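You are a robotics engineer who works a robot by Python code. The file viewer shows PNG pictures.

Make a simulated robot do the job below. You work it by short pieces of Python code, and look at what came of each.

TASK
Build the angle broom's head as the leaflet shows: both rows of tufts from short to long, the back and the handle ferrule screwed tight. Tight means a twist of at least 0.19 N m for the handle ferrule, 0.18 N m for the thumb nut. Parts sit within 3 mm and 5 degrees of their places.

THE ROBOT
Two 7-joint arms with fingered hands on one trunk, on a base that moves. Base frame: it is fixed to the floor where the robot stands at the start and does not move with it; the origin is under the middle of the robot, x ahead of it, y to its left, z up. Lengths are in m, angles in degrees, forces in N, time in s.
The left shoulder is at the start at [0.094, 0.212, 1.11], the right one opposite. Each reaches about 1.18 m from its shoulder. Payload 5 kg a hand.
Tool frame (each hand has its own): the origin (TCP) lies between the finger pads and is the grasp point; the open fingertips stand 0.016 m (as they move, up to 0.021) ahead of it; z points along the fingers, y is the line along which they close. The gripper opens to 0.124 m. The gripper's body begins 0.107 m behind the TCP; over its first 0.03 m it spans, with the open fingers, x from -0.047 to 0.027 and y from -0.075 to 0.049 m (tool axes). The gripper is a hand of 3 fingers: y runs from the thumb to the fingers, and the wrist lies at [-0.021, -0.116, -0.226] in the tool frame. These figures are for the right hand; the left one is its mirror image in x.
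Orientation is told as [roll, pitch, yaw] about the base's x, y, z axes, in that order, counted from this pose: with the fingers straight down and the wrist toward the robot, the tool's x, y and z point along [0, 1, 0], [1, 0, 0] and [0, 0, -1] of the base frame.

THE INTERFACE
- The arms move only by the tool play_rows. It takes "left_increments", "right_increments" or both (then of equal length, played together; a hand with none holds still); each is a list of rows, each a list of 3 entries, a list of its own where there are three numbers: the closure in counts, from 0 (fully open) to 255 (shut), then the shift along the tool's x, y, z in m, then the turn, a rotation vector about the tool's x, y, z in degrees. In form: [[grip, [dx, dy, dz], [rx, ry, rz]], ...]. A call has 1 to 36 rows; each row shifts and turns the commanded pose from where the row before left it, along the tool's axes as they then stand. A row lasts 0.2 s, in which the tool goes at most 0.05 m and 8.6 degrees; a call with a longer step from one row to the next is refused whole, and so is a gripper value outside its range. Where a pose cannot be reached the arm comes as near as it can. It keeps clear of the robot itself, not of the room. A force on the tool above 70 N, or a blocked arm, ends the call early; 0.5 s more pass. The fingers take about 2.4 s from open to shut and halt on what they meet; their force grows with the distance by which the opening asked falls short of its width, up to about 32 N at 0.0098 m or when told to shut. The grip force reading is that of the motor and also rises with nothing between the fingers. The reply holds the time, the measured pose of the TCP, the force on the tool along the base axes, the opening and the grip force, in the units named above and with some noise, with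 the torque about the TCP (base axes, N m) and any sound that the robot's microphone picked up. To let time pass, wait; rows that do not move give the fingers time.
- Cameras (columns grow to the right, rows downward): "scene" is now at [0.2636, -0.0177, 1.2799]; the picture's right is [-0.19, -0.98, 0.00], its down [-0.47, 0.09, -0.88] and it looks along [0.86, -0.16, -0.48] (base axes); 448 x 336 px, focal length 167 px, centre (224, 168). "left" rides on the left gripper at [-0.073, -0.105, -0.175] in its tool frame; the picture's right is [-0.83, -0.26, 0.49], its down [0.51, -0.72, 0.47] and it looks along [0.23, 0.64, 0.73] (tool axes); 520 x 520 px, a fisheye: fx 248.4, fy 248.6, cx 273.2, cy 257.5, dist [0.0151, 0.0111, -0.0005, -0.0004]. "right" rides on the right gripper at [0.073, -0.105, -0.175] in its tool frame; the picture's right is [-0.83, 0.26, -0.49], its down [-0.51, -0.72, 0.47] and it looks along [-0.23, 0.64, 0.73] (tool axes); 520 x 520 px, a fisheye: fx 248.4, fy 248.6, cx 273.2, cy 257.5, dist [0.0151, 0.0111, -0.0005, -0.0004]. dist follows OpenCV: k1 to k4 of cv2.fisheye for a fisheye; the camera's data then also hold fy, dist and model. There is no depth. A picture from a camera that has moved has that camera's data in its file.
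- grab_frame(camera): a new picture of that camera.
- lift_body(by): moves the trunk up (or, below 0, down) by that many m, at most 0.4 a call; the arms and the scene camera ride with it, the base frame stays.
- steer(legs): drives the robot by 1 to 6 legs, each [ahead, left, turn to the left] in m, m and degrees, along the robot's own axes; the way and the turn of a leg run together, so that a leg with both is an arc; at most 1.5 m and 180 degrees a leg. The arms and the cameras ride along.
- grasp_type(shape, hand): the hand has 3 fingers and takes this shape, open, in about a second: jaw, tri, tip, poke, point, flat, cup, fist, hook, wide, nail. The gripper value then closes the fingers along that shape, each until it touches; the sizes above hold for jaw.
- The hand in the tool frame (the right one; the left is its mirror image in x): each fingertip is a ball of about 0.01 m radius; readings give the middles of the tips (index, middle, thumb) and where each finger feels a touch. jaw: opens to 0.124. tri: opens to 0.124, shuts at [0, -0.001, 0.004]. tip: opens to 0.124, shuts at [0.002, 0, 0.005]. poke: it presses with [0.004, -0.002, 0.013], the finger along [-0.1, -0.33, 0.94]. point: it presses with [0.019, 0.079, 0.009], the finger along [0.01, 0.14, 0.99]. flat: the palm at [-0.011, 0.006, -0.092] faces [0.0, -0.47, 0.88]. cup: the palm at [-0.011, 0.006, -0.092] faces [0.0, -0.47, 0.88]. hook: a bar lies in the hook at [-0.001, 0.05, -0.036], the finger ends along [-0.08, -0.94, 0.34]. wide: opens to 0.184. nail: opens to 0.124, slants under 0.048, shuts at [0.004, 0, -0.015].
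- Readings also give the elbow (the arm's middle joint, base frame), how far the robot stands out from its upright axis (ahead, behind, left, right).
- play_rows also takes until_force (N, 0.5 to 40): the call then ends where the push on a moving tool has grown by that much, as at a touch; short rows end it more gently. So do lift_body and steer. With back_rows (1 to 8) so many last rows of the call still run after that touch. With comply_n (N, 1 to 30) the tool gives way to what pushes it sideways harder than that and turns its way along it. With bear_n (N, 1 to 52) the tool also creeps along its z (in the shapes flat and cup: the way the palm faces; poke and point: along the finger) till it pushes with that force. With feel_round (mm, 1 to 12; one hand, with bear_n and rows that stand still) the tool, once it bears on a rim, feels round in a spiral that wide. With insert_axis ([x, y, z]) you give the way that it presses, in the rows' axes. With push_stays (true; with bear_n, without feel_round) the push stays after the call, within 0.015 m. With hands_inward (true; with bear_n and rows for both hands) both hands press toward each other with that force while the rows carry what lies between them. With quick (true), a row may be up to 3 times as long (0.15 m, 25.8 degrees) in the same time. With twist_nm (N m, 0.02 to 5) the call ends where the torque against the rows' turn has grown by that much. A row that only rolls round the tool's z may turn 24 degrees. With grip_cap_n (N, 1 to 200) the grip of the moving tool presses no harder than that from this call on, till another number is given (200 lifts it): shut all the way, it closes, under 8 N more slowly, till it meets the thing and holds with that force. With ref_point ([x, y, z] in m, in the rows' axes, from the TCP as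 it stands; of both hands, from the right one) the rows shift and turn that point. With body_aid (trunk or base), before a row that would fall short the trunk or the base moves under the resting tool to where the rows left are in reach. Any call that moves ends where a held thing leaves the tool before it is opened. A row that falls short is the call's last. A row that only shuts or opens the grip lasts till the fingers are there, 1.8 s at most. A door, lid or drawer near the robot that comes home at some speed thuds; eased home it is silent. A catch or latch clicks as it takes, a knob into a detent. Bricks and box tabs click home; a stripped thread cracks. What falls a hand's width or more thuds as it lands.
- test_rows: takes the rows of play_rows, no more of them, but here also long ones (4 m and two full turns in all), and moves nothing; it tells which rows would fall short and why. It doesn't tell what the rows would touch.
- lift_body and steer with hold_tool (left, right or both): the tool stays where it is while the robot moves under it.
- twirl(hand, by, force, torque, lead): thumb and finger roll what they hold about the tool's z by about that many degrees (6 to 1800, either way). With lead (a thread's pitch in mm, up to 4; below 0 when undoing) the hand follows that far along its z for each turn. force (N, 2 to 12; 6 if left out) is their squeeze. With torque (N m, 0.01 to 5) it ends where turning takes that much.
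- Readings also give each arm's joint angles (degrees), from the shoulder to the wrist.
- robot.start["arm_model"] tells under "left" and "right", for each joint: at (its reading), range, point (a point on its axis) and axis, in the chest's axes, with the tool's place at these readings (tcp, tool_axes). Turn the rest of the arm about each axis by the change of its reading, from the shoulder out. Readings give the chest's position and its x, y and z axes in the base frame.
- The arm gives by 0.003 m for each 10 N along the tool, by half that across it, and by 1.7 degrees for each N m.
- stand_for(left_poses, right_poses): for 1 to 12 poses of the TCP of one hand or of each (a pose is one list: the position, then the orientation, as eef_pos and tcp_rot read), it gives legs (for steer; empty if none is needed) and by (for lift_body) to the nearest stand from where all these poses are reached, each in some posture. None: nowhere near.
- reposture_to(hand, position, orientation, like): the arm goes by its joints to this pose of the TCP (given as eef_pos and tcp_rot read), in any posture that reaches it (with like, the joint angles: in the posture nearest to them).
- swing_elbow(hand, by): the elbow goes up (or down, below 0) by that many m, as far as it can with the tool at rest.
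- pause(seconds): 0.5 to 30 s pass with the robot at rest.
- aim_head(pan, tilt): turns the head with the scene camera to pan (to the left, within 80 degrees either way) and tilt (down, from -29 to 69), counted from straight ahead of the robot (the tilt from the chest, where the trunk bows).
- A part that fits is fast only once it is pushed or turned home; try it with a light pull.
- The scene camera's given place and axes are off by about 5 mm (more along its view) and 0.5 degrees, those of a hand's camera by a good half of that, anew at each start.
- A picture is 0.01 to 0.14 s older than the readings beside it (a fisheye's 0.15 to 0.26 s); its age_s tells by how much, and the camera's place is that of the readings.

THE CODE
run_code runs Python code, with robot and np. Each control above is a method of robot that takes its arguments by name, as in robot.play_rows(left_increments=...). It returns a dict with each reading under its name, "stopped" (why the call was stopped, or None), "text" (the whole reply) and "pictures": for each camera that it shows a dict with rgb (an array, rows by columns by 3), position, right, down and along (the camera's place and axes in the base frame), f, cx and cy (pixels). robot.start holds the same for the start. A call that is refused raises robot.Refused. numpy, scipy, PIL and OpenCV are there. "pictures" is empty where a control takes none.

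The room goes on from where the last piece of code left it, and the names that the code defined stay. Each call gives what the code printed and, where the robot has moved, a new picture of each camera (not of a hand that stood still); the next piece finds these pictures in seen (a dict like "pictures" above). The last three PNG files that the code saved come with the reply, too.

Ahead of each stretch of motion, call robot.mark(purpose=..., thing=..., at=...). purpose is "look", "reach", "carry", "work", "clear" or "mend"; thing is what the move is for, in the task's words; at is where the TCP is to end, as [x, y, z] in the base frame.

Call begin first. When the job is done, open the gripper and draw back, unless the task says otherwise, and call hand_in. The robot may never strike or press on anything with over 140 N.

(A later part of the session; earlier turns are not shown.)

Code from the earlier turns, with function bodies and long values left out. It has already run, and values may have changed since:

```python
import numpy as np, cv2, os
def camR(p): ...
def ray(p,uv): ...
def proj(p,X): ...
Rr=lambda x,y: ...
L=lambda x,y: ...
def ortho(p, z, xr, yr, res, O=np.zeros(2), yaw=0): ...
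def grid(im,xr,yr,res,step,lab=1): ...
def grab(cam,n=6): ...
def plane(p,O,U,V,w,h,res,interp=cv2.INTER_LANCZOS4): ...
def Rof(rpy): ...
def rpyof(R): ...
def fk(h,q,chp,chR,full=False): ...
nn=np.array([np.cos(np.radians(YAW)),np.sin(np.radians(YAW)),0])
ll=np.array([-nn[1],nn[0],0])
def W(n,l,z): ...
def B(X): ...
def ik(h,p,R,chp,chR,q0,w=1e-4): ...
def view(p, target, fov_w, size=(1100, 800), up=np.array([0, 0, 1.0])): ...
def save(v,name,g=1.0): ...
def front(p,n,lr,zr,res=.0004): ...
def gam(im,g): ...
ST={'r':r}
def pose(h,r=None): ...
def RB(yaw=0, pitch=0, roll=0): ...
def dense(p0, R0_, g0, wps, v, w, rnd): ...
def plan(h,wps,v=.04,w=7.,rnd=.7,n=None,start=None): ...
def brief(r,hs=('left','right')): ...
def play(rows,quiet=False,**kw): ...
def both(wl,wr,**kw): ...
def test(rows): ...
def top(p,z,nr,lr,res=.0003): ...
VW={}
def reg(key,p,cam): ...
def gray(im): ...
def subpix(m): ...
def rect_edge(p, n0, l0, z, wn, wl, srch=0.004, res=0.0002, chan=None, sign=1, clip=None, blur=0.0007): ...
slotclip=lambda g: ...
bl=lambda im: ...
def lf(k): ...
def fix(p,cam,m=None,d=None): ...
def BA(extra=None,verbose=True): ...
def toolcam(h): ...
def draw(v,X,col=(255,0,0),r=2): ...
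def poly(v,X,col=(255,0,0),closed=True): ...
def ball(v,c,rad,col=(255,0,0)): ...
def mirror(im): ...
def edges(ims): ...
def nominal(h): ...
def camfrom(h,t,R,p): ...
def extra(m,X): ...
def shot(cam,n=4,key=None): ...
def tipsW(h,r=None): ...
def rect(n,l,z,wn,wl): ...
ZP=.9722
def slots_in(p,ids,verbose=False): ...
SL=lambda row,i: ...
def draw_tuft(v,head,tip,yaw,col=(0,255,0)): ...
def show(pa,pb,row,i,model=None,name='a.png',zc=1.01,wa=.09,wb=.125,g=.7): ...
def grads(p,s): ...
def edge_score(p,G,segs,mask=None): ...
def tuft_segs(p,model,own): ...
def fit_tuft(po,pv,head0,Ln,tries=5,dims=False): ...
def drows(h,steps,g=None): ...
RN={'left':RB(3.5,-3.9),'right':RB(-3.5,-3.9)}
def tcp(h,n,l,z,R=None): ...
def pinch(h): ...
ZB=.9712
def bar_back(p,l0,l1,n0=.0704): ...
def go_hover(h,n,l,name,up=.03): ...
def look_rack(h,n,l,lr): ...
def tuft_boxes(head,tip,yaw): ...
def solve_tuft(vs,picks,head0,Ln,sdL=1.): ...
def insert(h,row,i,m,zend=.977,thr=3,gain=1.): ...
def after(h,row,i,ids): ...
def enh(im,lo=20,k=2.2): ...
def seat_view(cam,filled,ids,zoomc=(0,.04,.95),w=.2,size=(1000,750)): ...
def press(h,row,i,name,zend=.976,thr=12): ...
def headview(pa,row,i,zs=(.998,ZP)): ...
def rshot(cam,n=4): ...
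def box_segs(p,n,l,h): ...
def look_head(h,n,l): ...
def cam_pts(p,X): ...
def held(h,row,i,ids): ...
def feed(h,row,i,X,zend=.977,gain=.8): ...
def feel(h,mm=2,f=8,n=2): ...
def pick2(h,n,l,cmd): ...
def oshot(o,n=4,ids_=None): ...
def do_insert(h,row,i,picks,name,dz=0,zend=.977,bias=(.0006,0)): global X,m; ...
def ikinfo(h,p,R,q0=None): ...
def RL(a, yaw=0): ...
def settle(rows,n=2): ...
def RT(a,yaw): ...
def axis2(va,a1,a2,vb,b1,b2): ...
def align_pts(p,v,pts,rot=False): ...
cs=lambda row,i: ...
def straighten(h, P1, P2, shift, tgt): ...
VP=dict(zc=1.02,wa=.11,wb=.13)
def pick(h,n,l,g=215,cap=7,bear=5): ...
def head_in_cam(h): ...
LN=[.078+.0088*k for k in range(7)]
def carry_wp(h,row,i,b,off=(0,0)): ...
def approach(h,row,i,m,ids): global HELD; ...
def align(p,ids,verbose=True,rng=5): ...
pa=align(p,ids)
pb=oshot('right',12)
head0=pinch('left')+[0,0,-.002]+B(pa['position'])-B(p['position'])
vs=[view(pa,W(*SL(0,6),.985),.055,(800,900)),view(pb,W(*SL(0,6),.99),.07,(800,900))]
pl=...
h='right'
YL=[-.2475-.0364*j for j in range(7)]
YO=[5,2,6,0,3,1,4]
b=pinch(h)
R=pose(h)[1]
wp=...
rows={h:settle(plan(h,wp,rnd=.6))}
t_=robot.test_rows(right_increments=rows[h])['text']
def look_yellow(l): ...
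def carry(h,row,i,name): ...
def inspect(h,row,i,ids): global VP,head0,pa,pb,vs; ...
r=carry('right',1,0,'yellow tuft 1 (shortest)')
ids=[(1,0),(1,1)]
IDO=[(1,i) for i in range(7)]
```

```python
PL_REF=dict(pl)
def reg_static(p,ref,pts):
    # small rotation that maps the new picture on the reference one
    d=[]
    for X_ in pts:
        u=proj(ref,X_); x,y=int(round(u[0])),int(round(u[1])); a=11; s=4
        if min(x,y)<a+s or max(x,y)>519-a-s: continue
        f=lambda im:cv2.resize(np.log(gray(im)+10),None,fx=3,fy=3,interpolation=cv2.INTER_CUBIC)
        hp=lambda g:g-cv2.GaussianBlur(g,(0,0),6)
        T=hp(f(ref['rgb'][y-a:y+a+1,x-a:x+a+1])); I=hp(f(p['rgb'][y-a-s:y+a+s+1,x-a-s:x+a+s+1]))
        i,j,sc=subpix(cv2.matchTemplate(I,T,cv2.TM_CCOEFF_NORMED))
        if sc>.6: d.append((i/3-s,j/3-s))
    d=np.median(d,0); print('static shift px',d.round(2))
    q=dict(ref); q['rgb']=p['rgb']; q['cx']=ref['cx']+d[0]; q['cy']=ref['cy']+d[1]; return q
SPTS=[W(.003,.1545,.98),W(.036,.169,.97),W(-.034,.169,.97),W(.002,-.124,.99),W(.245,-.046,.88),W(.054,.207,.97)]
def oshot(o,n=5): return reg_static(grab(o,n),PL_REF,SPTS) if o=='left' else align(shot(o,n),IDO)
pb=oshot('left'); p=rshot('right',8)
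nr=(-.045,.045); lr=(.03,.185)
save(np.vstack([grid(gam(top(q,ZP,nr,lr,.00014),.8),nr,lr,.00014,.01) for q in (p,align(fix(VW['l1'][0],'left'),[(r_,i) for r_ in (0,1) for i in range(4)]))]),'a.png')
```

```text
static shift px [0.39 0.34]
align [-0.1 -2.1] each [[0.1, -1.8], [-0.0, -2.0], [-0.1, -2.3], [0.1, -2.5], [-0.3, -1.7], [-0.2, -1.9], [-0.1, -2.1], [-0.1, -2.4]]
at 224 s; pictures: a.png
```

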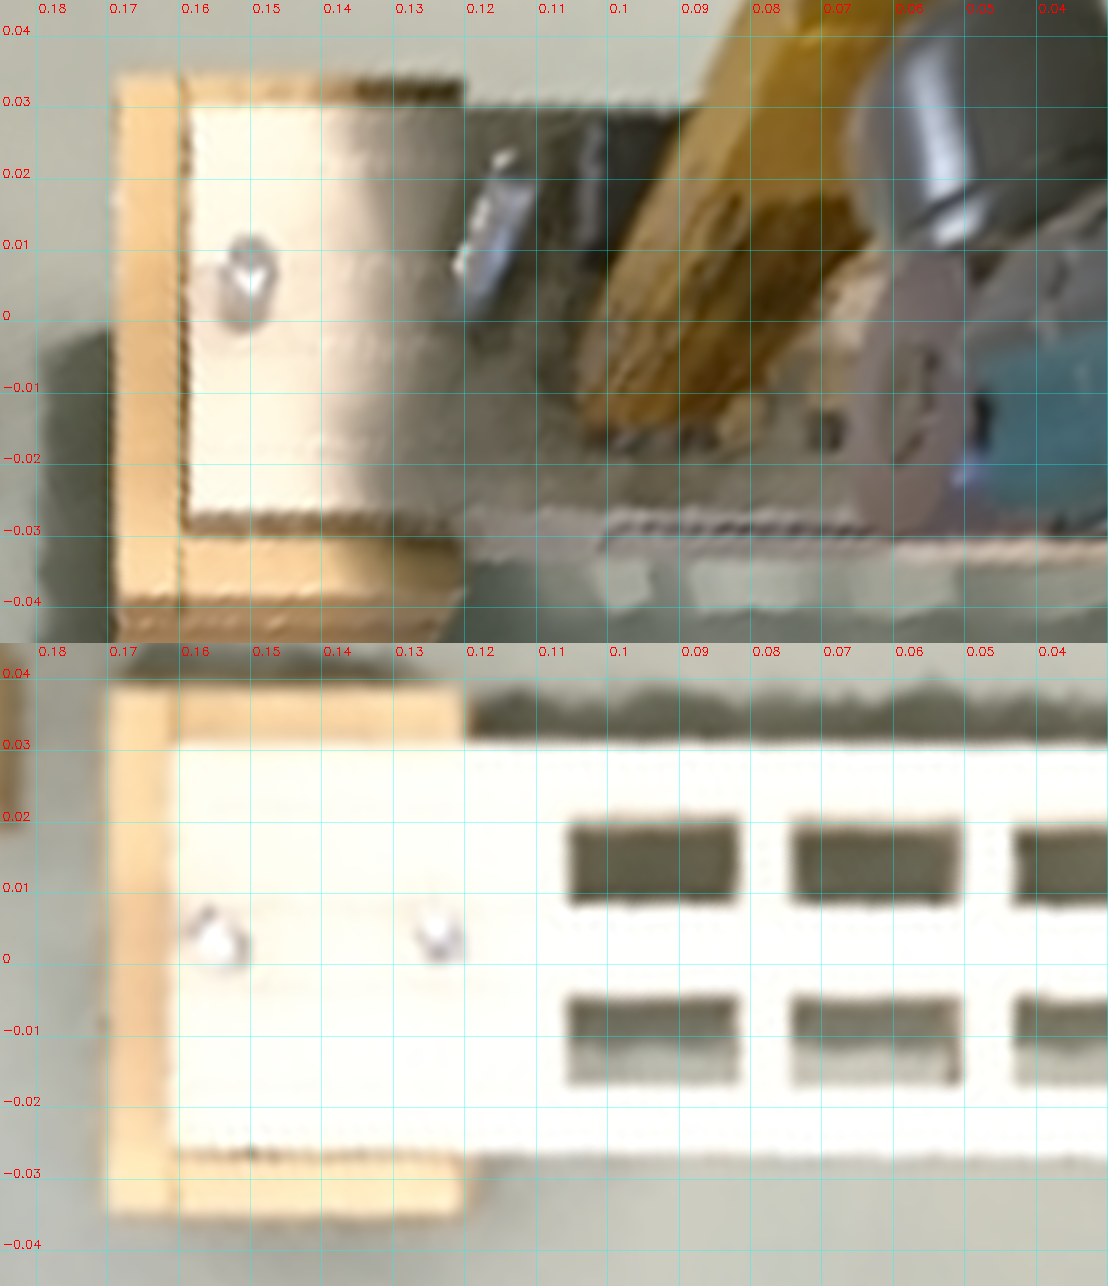

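```python
def shifted(p,d): return dict(p,position=p['position']-d[0]*nn-d[1]*ll)
pa=shifted(p,(-.0005,-.0029)); head0=pinch('right')+[0,0,-.002]+B(pa['position'])-B(p['position']); print(head0)
vs=show(pa,pb,1,0,(head0,head0-[0,0,LN[0]],0),g=.85,**VP)
```

```text
[-0.0116  0.0971  1.0602]
at 224 s; pictures: a.png
```

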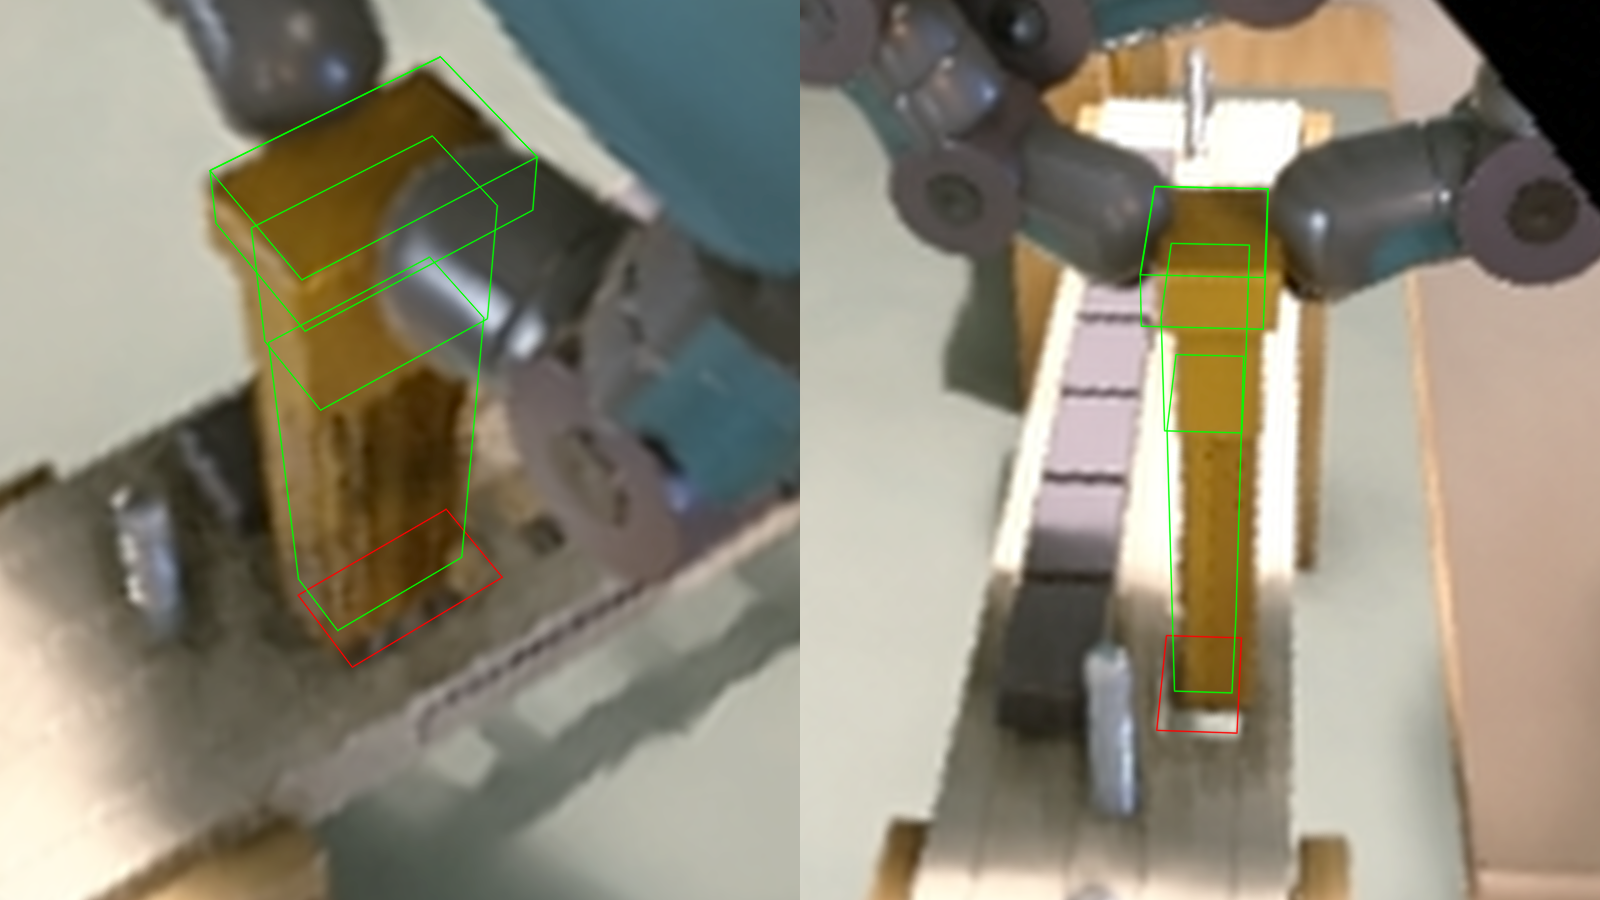

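```python
def fix_obs(row,i,fl,nl):
    # shift the observer so that the slot's left corners fall on the picked points
    global pb,vs
    c=cs(row,i); u=proj(vs[1],np.array([c[0],c[3]])).mean(0); t=(np.array(fl)+nl)/2-[800,0]
    X_=(c[0]+c[3])/2; d=(ray(vs[1],t)-ray(vs[1],u))*np.linalg.norm(X_-pb['position']); print('obs shift',(B(-d+W(0,0,0))*1000).round(1))
    pb=dict(pb,position=pb['position']-d); vs[1]=dict(vs[1],position=pb['position'])
fix_obs(1,0,(1167,738),(1243,740))
picks=[('bvFL',(252,400)),('bvFL',(280,580)),('bvNR',(470,390)),('bvNR',(452,545)),('b1NL',(330,652)),('b1NLNR',(410,602)),('h0NL',(298,290)),('h0FL',(208,180)),('h0FR',(422,65)),
('bvFL',(1181,450)),('bvFL',(1184,690)),('bvNL',(1256,450)),('bvNL',(1251,690)),('b1FLNL',(1218,711)),('s1FLNL',(1218,437))]
m=solve_tuft(vs,picks,head0+[0,0,.001],LN[0])
_=show(pa,pb,1,0,m,g=.85,**VP)
```

```text
obs shift [ 1.5 -0.8  0.9]
res [ 1.9  0.3 -0.8 -0.3 -0.9 -0.4  0.6 -0.5 -0.5 -1.2 -0.3  1.  -0.1  0.5  1.2 -0.  -0.3 -0.1 -1.  -0.6  0.8 -0.6 -0.5  0.7]
head [ -12.3   98.7 1060.7] tip [-12.9 100.3 982.2] yaw 1.0 len 78.5
at 224 s; pictures: a.png
```

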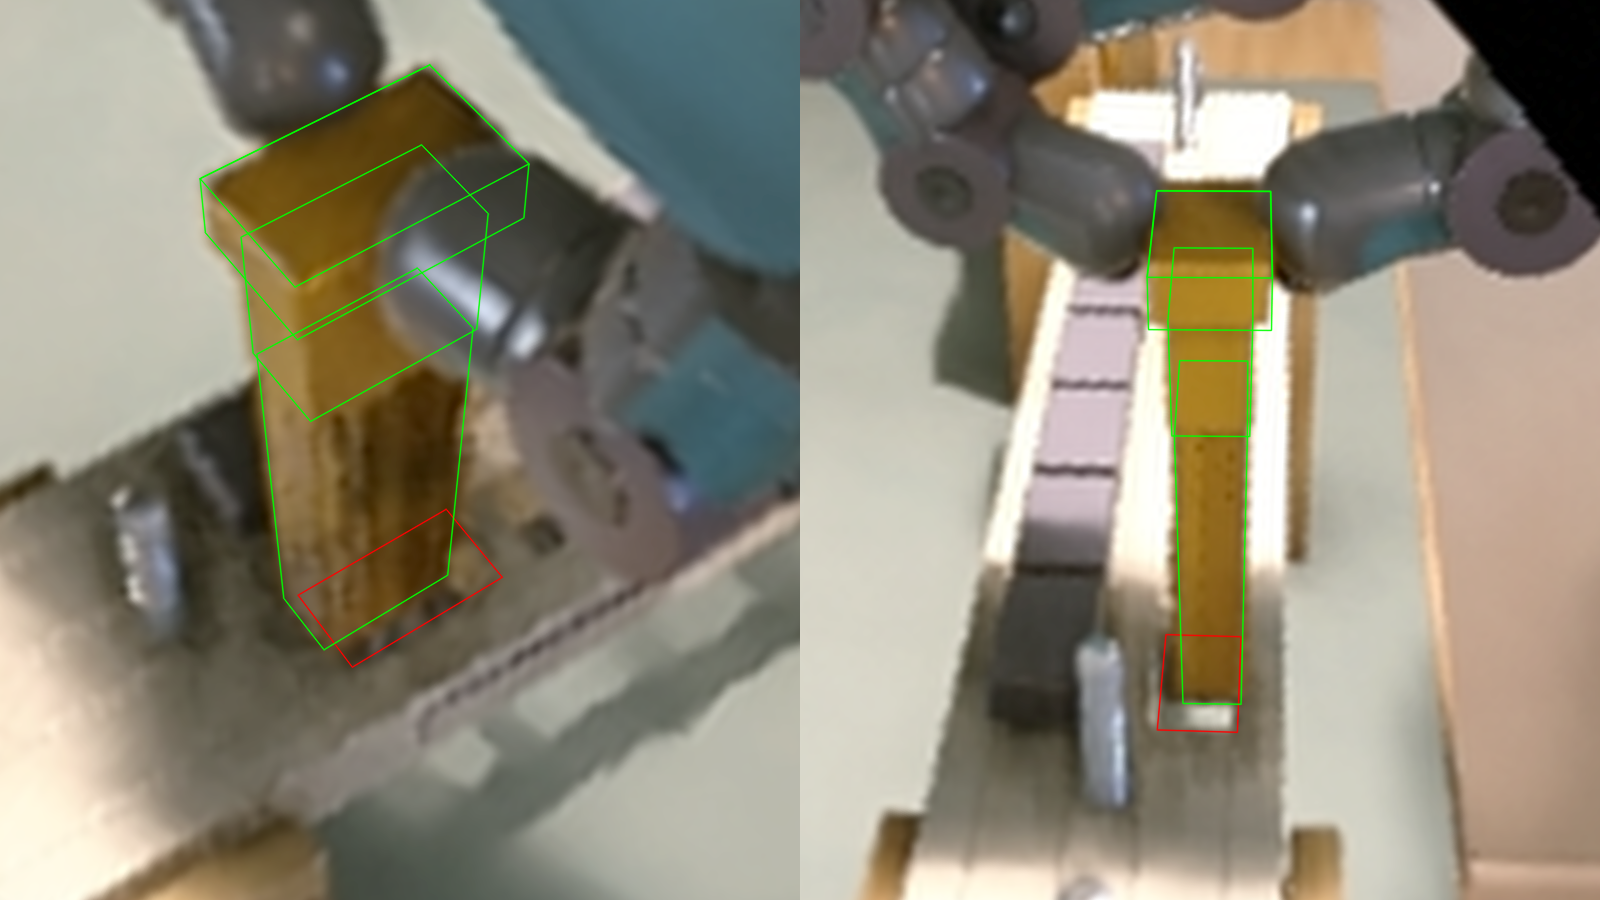

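```python
import inspect as _insp
p=rshot('right',6); 
pa_=shifted(p,(-.0005,-.0029))
pb_=oshot('left',6)
v1=view(pa_,W(0.0,.10,.985),.20,(1000,900)); v1['rgb']=gam(v1['rgb'],.8)
for i in range(7): poly(v1,rect(*SL(1,i),ZP,.0133,.0245)); poly(v1,rect(*SL(0,i),.9802,.0168,.0278),(0,255,0))
poly(v1,[W(-.0267,.161,ZP),W(.0312,.161,ZP),W(.0312,-.161,ZP),W(-.0267,-.161,ZP)],(0,255,255))
poly(v1,[W(.0025,.1235,ZP),W(.0025,.1235,1.003)],(255,0,255)); poly(v1,[W(.0022,.154,ZP),W(.0022,.154,.98)],(255,0,255))
save(v1,'b.png')
_=show(pa_,pb,1,0,m,g=.85,**VP)
save(p['rgb'],'c.png')
print(pinch('right'))
```

```text
static shift px [0.37 0.34]
[-0.0121  0.0942  1.0622]
at 224 s; pictures: b.png, a.png, c.png
```

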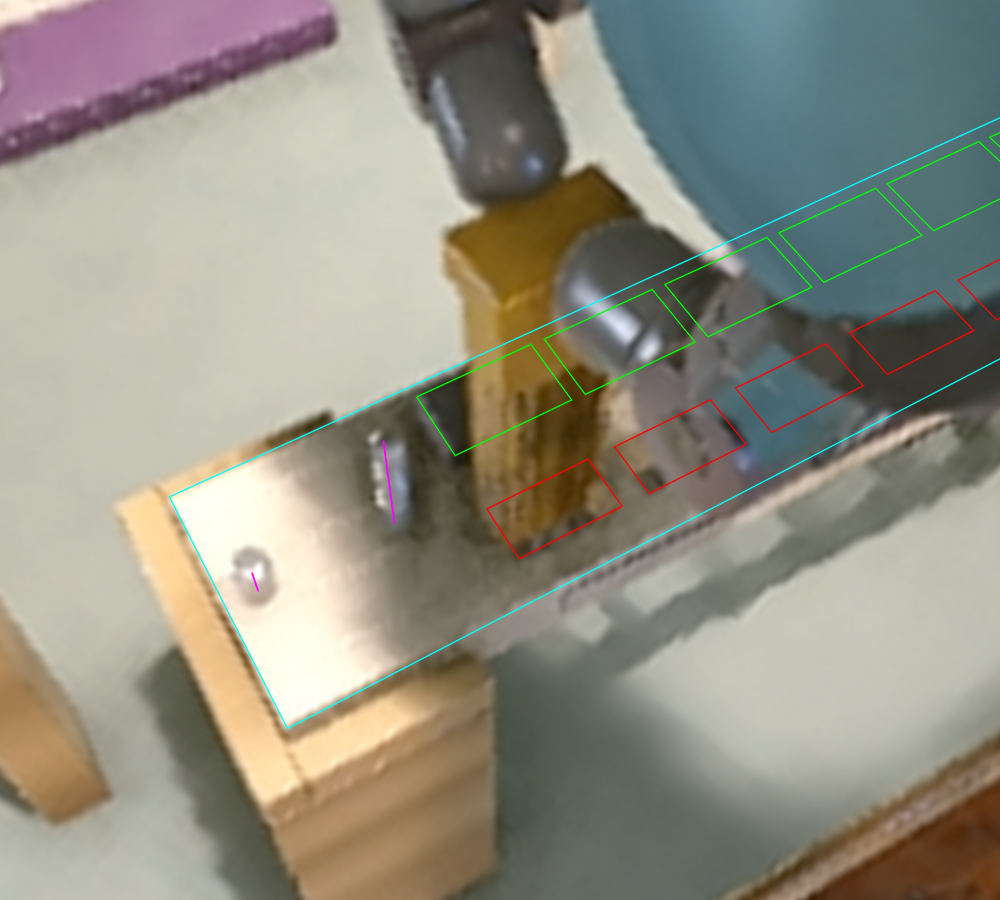

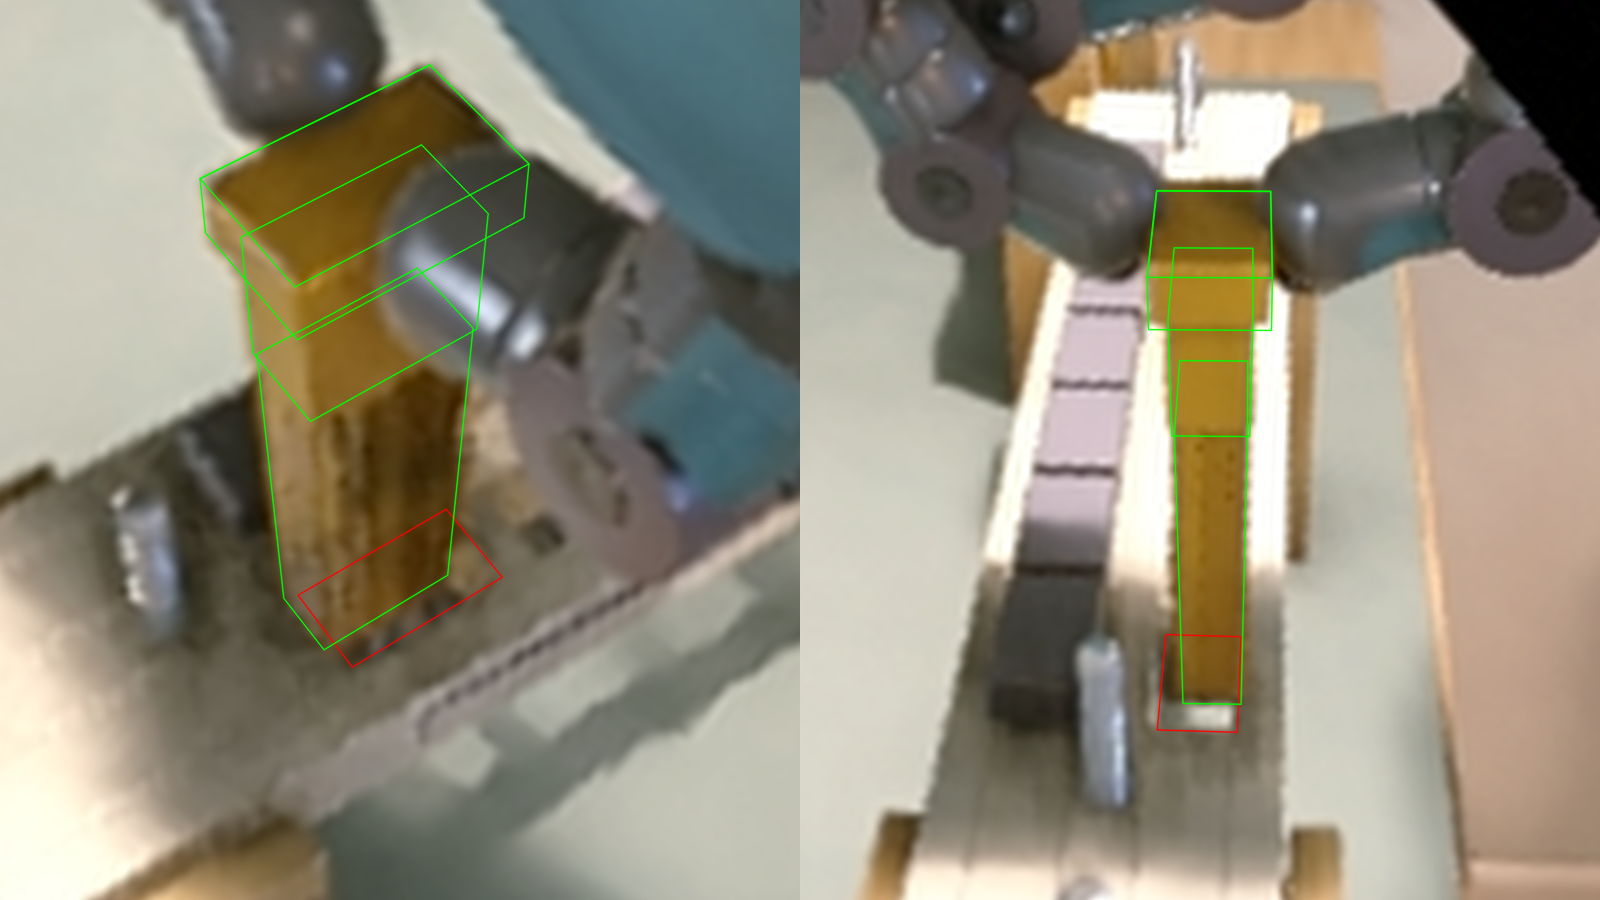

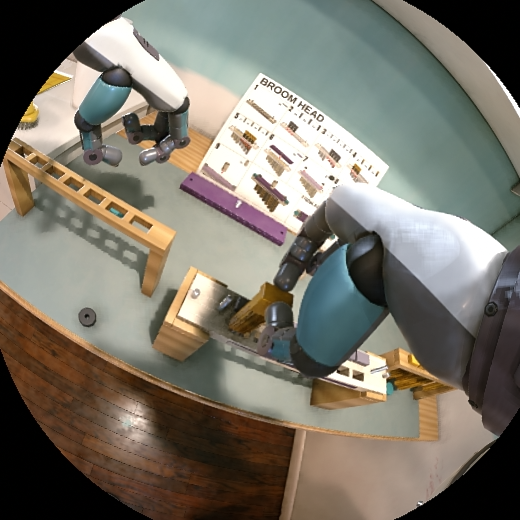

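```python
def align_rel(p,pref,row,i,z=None):
    # registers p on the (aligned) reference picture, on the plate just left of the slot
    n0,l0=SL(row,i); res=.0003; z=(ZP if i==0 else .979) if z is None else z
    nr=(-.032,.02 if i else .036); lr=(l0+.022,l0+.075) if i else (.135,.172); m_=.006
    def hp(im):
        g=np.log(im.astype(np.float32)+10); return cv2.GaussianBlur(g,(0,0),1.5)-cv2.GaussianBlur(g,(0,0),7)
    T=hp(top(pref,z,nr,lr,res)); I=hp(top(p,z,(nr[0]-m_,nr[1]+m_),(lr[0]-m_,lr[1]+m_),res))
    x,y,s=subpix(cv2.matchTemplate(I,T,cv2.TM_CCOEFF_NORMED)); k=m_/res
    d=np.array([-(y-k)*res,-(x-k)*res]); print('rel',(d*1000).round(1),round(s,2)); return shifted(p,d)
def held(h,row,i,ids):
    p=align_rel(rshot(h,4),pa,row,i); X=B(p['position']+HELD@camR(p).T); print('head,tip minus slot',((X-[*SL(row,i),ZP])*1000).round(1).tolist()); return p,X
_=align_rel(p,pa,1,0)
robot.mark(purpose='carry',thing='yellow tuft 1',at=tcp('right',*SL(1,0),.99).tolist())
ids=None
p,X=approach('right',1,0,m,ids)
_=show(p,oshot('left'),1,0,(X[0],X[1],-.35),g=.85,**VP)
```

```text
rel [-0.5 -2.8] 0.9
turn [-1.2 -0.4 -1.4] move [ 1.8 -5.8 -5.4]
t 225.2 stopped: None
right B [-0.0079  0.0829  1.0414] rot [-0.9, -4.7, 8.1] F [-0.4, 0.4, -0.1] M [0.01, -0.01, 0.01] w 0.0127 ff 8.4 elb [-0.32 -0.25  1.02] q [71, 27, -49, 126, 27, -105, 53]
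  > right_touch: [[0.0045, 0.0081, -0.0136], -, [0.0049, -0.009, -0.0159]]
  > right joints allow a turn about the tool's z of: [90.0, -240.0]
rel [ 1.5 -3.5] 0.82
head,tip minus slot [[-0.5, -0.9, 83.0], [-0.4, -0.2, 4.4]]
static shift px [0.31 0.31]
at 225 s; pictures: scene, right, a.png
```

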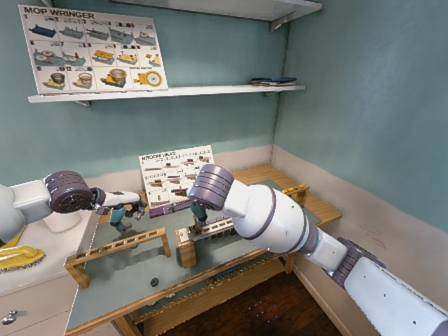

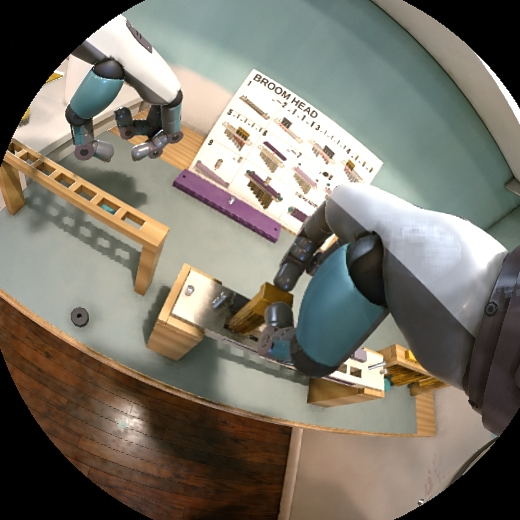

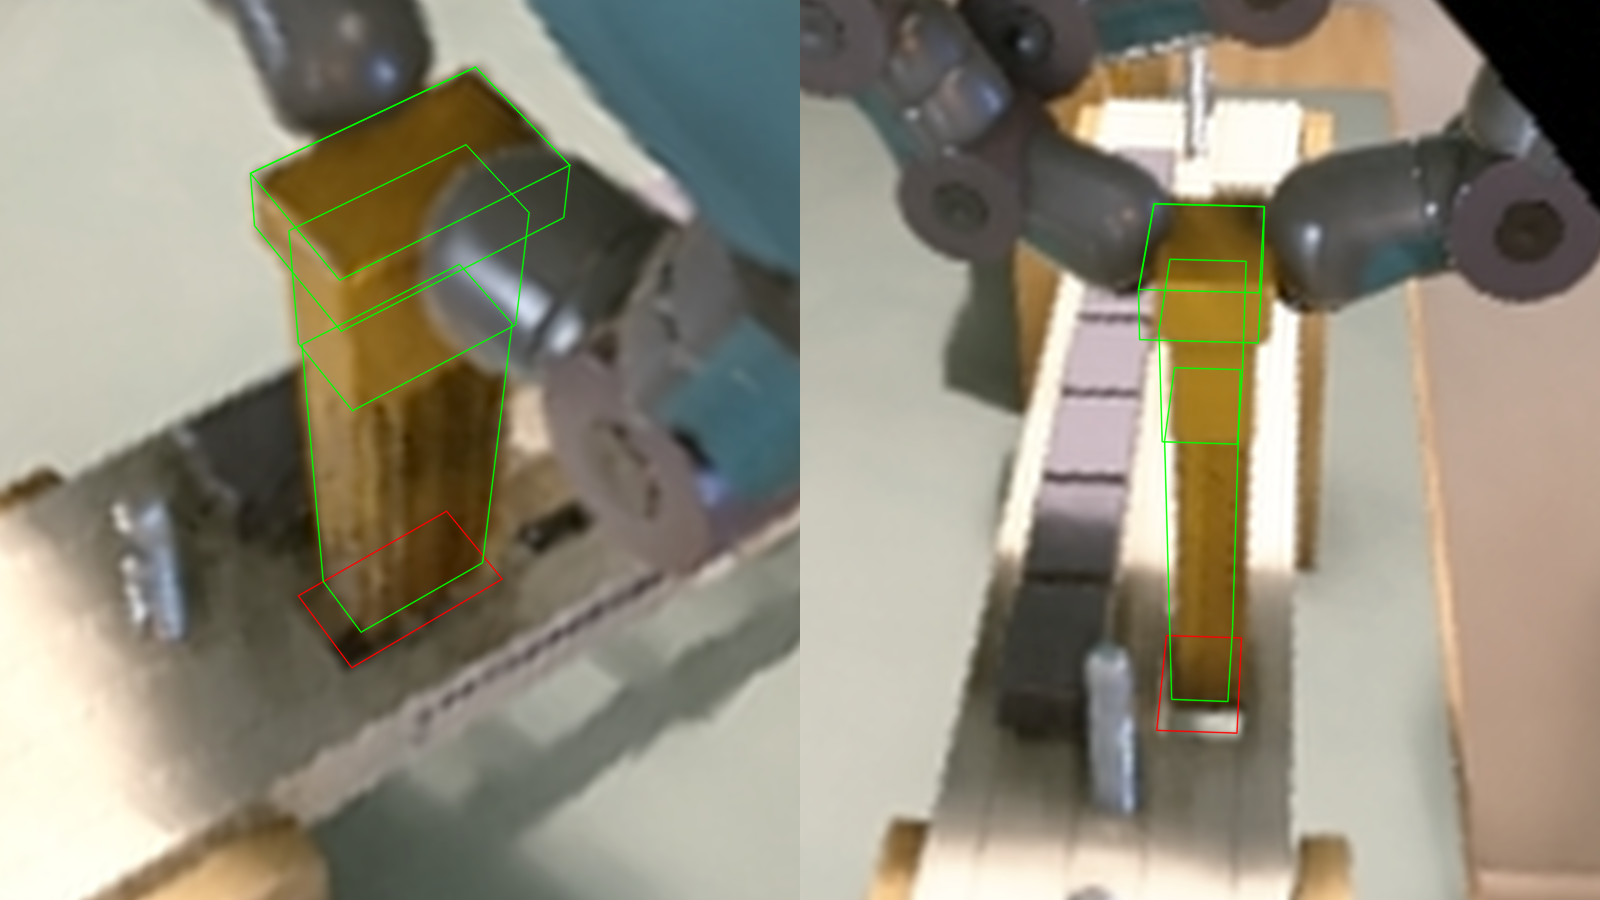

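```python
print(B(pb['position'])-B(PL_REF['position']))
PL_REF=dict(PL_REF,position=pb['position'])
z=feed('right',1,0,X-[.0003,0,0],zend=.984,gain=.6)
if .994<z<1.008:
    held('right',1,0,ids)
_=show(shifted(rshot('right',3),(.0005,-.003)),oshot('left'),1,0,zc=.99,g=.85)
```

```text
[ 0.0015 -0.0008  0.0009]
t 228.8 stopped: stopped in row 15 (right hand): the force on the tool changed by as much as was asked; the commanded pose now lies on the row's line, as far along as the tool got
right B [-0.0093  0.084   0.984 ] rot [-0.9, -4.7, 8.1] F [0.2, 0.4, 1.6] M [0.03, -0.01, 0.0] w 0.0132 ff 8.0 elb [-0.35 -0.26  1.  ] q [67, 28, -52, 125, 23, -99, 53]
  > right_touch: [[0.0044, 0.0076, -0.0131], -, [0.0047, -0.0086, -0.0165]]
  > right joints allow a turn about the tool's z of: [20.0, -240.0]
  > stopped in row 15 (right hand): the force on the tool changed by as much as was asked; the commanded pose now lies on the row's line, as far along as the tool got
pinch [-0.0102  0.0883  0.9993]
rel [-1.4 -2.5] 0.74
head,tip minus slot [[1.0, -0.9, 25.6], [1.1, -0.2, -53.0]]
static shift px [0.64 0.23]
at 229 s; pictures: scene, right, a.png
```

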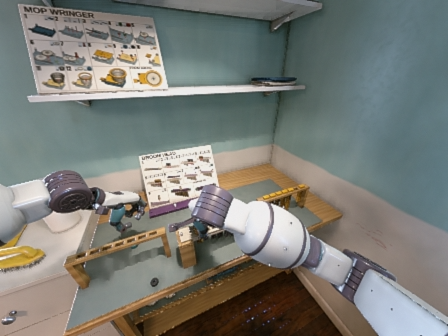

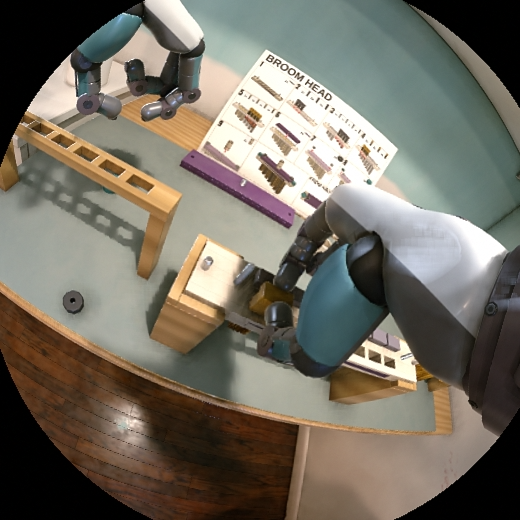

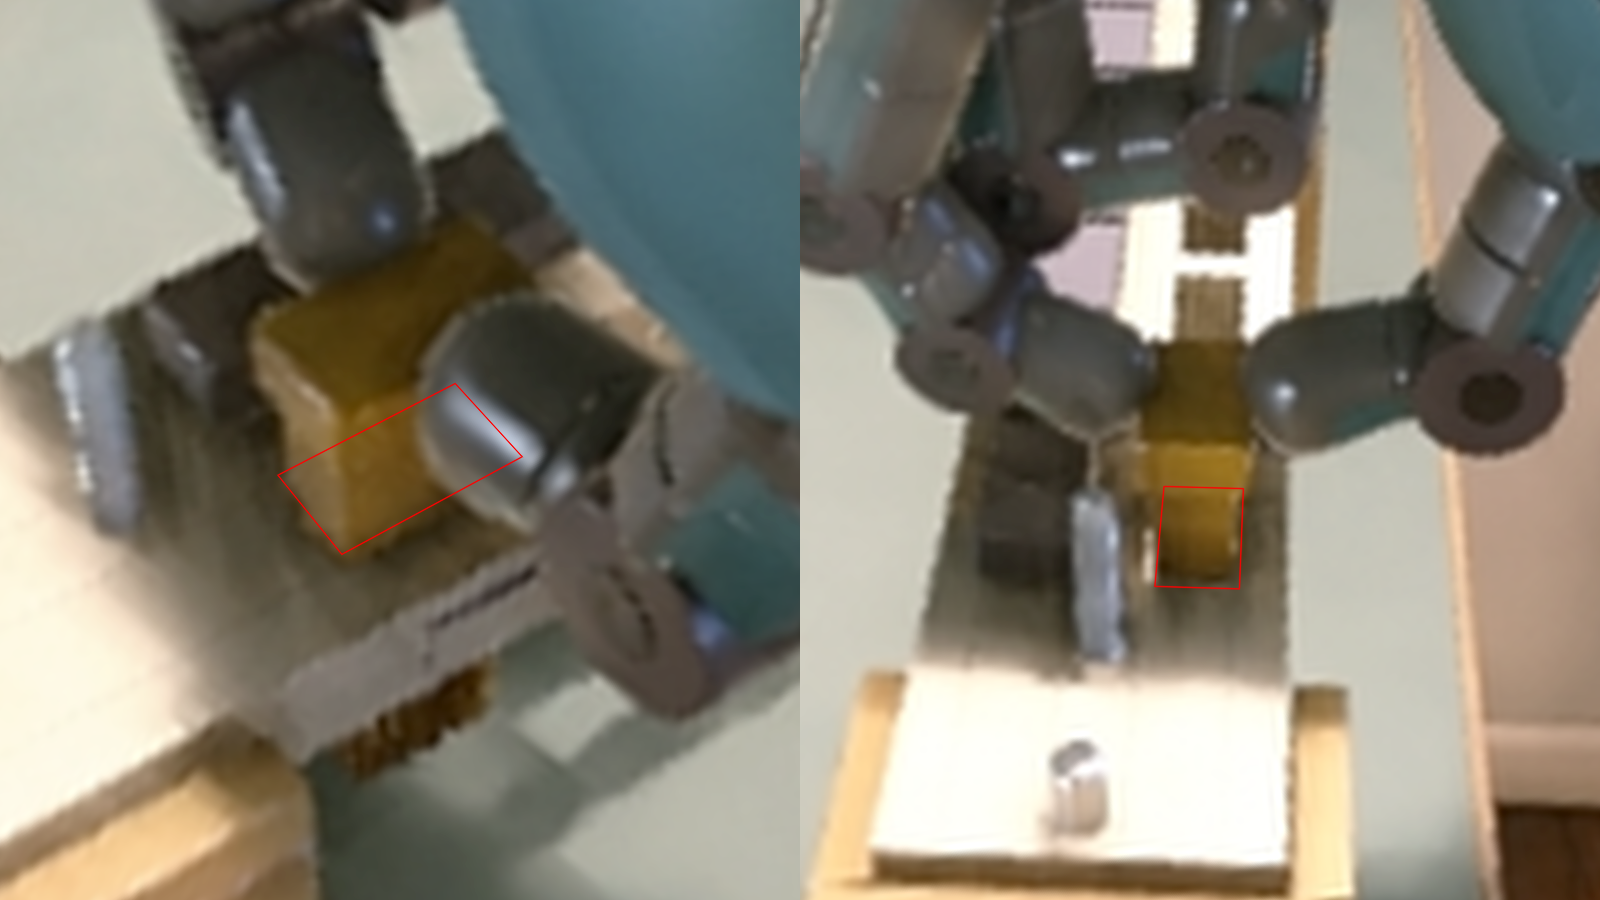

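```python
robot.mark(purpose='work',thing='yellow tuft 1',at=tcp('right',*SL(1,0),.99).tolist())
r=feel('right')
_=show(shifted(rshot('right',3),(.0005,-.003)),oshot('left'),1,0,zc=.99,g=.85)
```

```text
t 232.0 stopped: stopped in row 2 (right hand): it sank and bears again, or is held from two sides; the commanded pose is now the measured one
right B [-0.0078  0.0834  0.975 ] rot [-0.1, -6.3, 8.1] F [0.0, 0.6, 0.9] M [0.0, 0.01, -0.01] w 0.0114 ff 14.3 elb [-0.36 -0.26  0.99] q [65, 29, -52, 126, 20, -97, 54]
  > right_touch: [[0.0043, 0.0092, -0.0111], -, [0.0018, -0.0088, -0.0125]]
  > right joints allow a turn about the tool's z of: [30.0, -240.0]
  > the right tool went since the first touch: [-0.0001, -0.0002, -0.0091]
  > stopped in row 2 (right hand): it sank and bears again, or is held from two sides; the commanded pose is now the measured one
pinch [-0.0092  0.0876  0.9903]
static shift px [0.54 0.04]
at 232 s; pictures: scene, right, a.png
```

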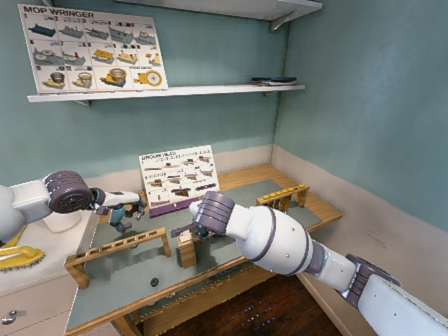

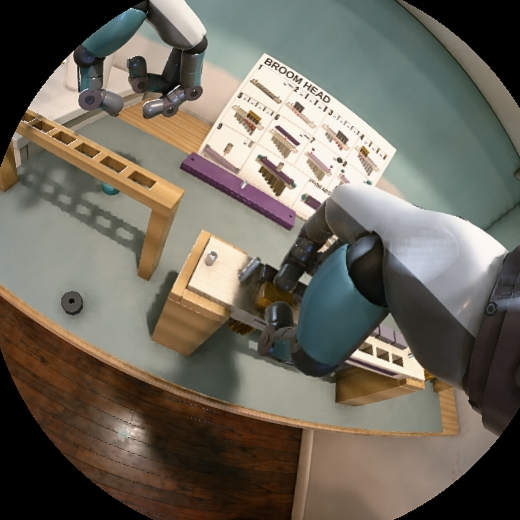

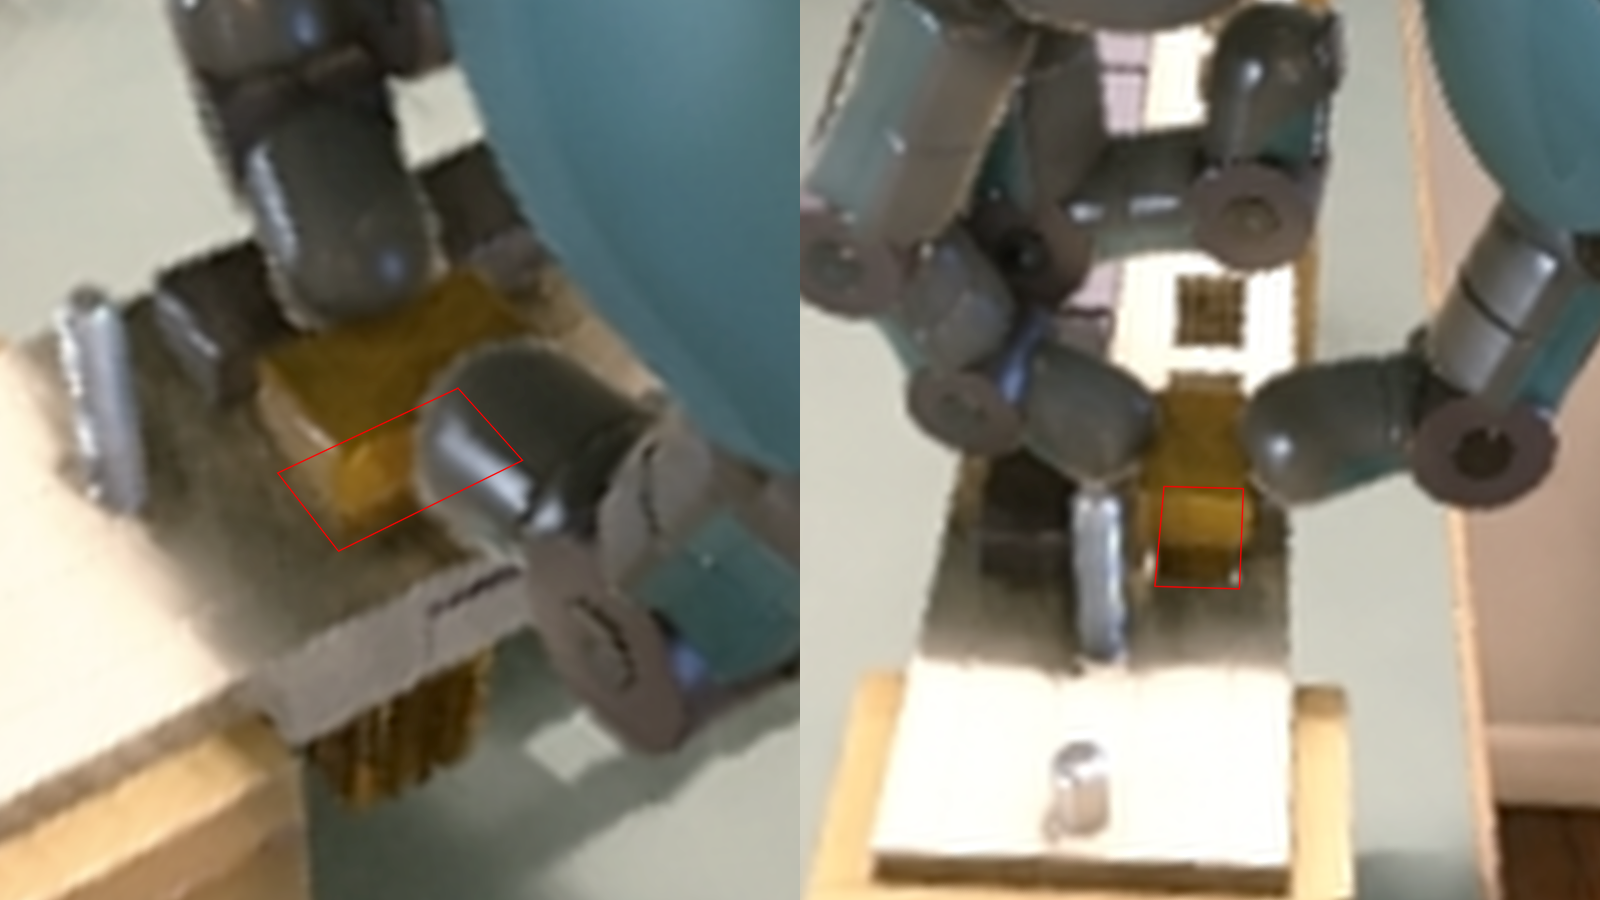

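```python
def go_hover(h,n,l,name,up=.03,lift=.002):
    b=pinch(h)
    robot.mark(purpose='clear',thing=name[0],at=tcp(h,b[0],b[1],b[2]+up).tolist())
    play({h:drows(h,[(0,0,lift)],222)+drows(h,[(0,0,lift/2)],212)},quiet=True)
    robot.mark(purpose='reach',thing=name[1],at=tcp(h,n,l,ZB+.01).tolist())
    s=np.sign(l-b[1])
    return play({h:settle(plan(h,[(tcp(h,b[0],b[1],1.015),RN[h],212,.015),(tcp(h,b[0]+.005,b[1]+s*.015,1.035),RN[h],212,.025),(tcp(h,n,l-s*.02,1.035),RN[h],212,.042),(tcp(h,n,l,1.02),RN[h],212,.02),(tcp(h,n,l,1.0),RN[h],212,.012)],rnd=.6),1)})
print(YL,YO)
r=go_hover('right',.052,YL[2],('yellow tuft 1','yellow tuft 2'))
nl=look_yellow(YL[2])
pb=oshot('left',5); v=view(pb,W(0,.06,.97),.14,(900,800)); save(v,'a.png',.85)
```

```text
[-0.2475, -0.2839, -0.32030000000000003, -0.3567, -0.3931, -0.4295, -0.4659] [5, 2, 6, 0, 3, 1, 4]
t 236.6 stopped: None
right B [ 0.0525 -0.3223  0.9847] rot [0.0, -4.0, 8.8] F [-0.4, 0.9, -0.9] M [-0.02, 0.02, 0.02] w 0.0209 ff 0.0 elb [-0.5  -0.4   1.08] q [61, 55, -29, 100, 53, -68, 18]
  > right joints allow a turn about the tool's z of: [80.0, -180.0]
head 0.0522 -0.322 pinch [ 0.0517 -0.3182  1.0001]
static shift px [ 0.12 -0.27]
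at 237 s; pictures: scene, right, b.png, a.png
```

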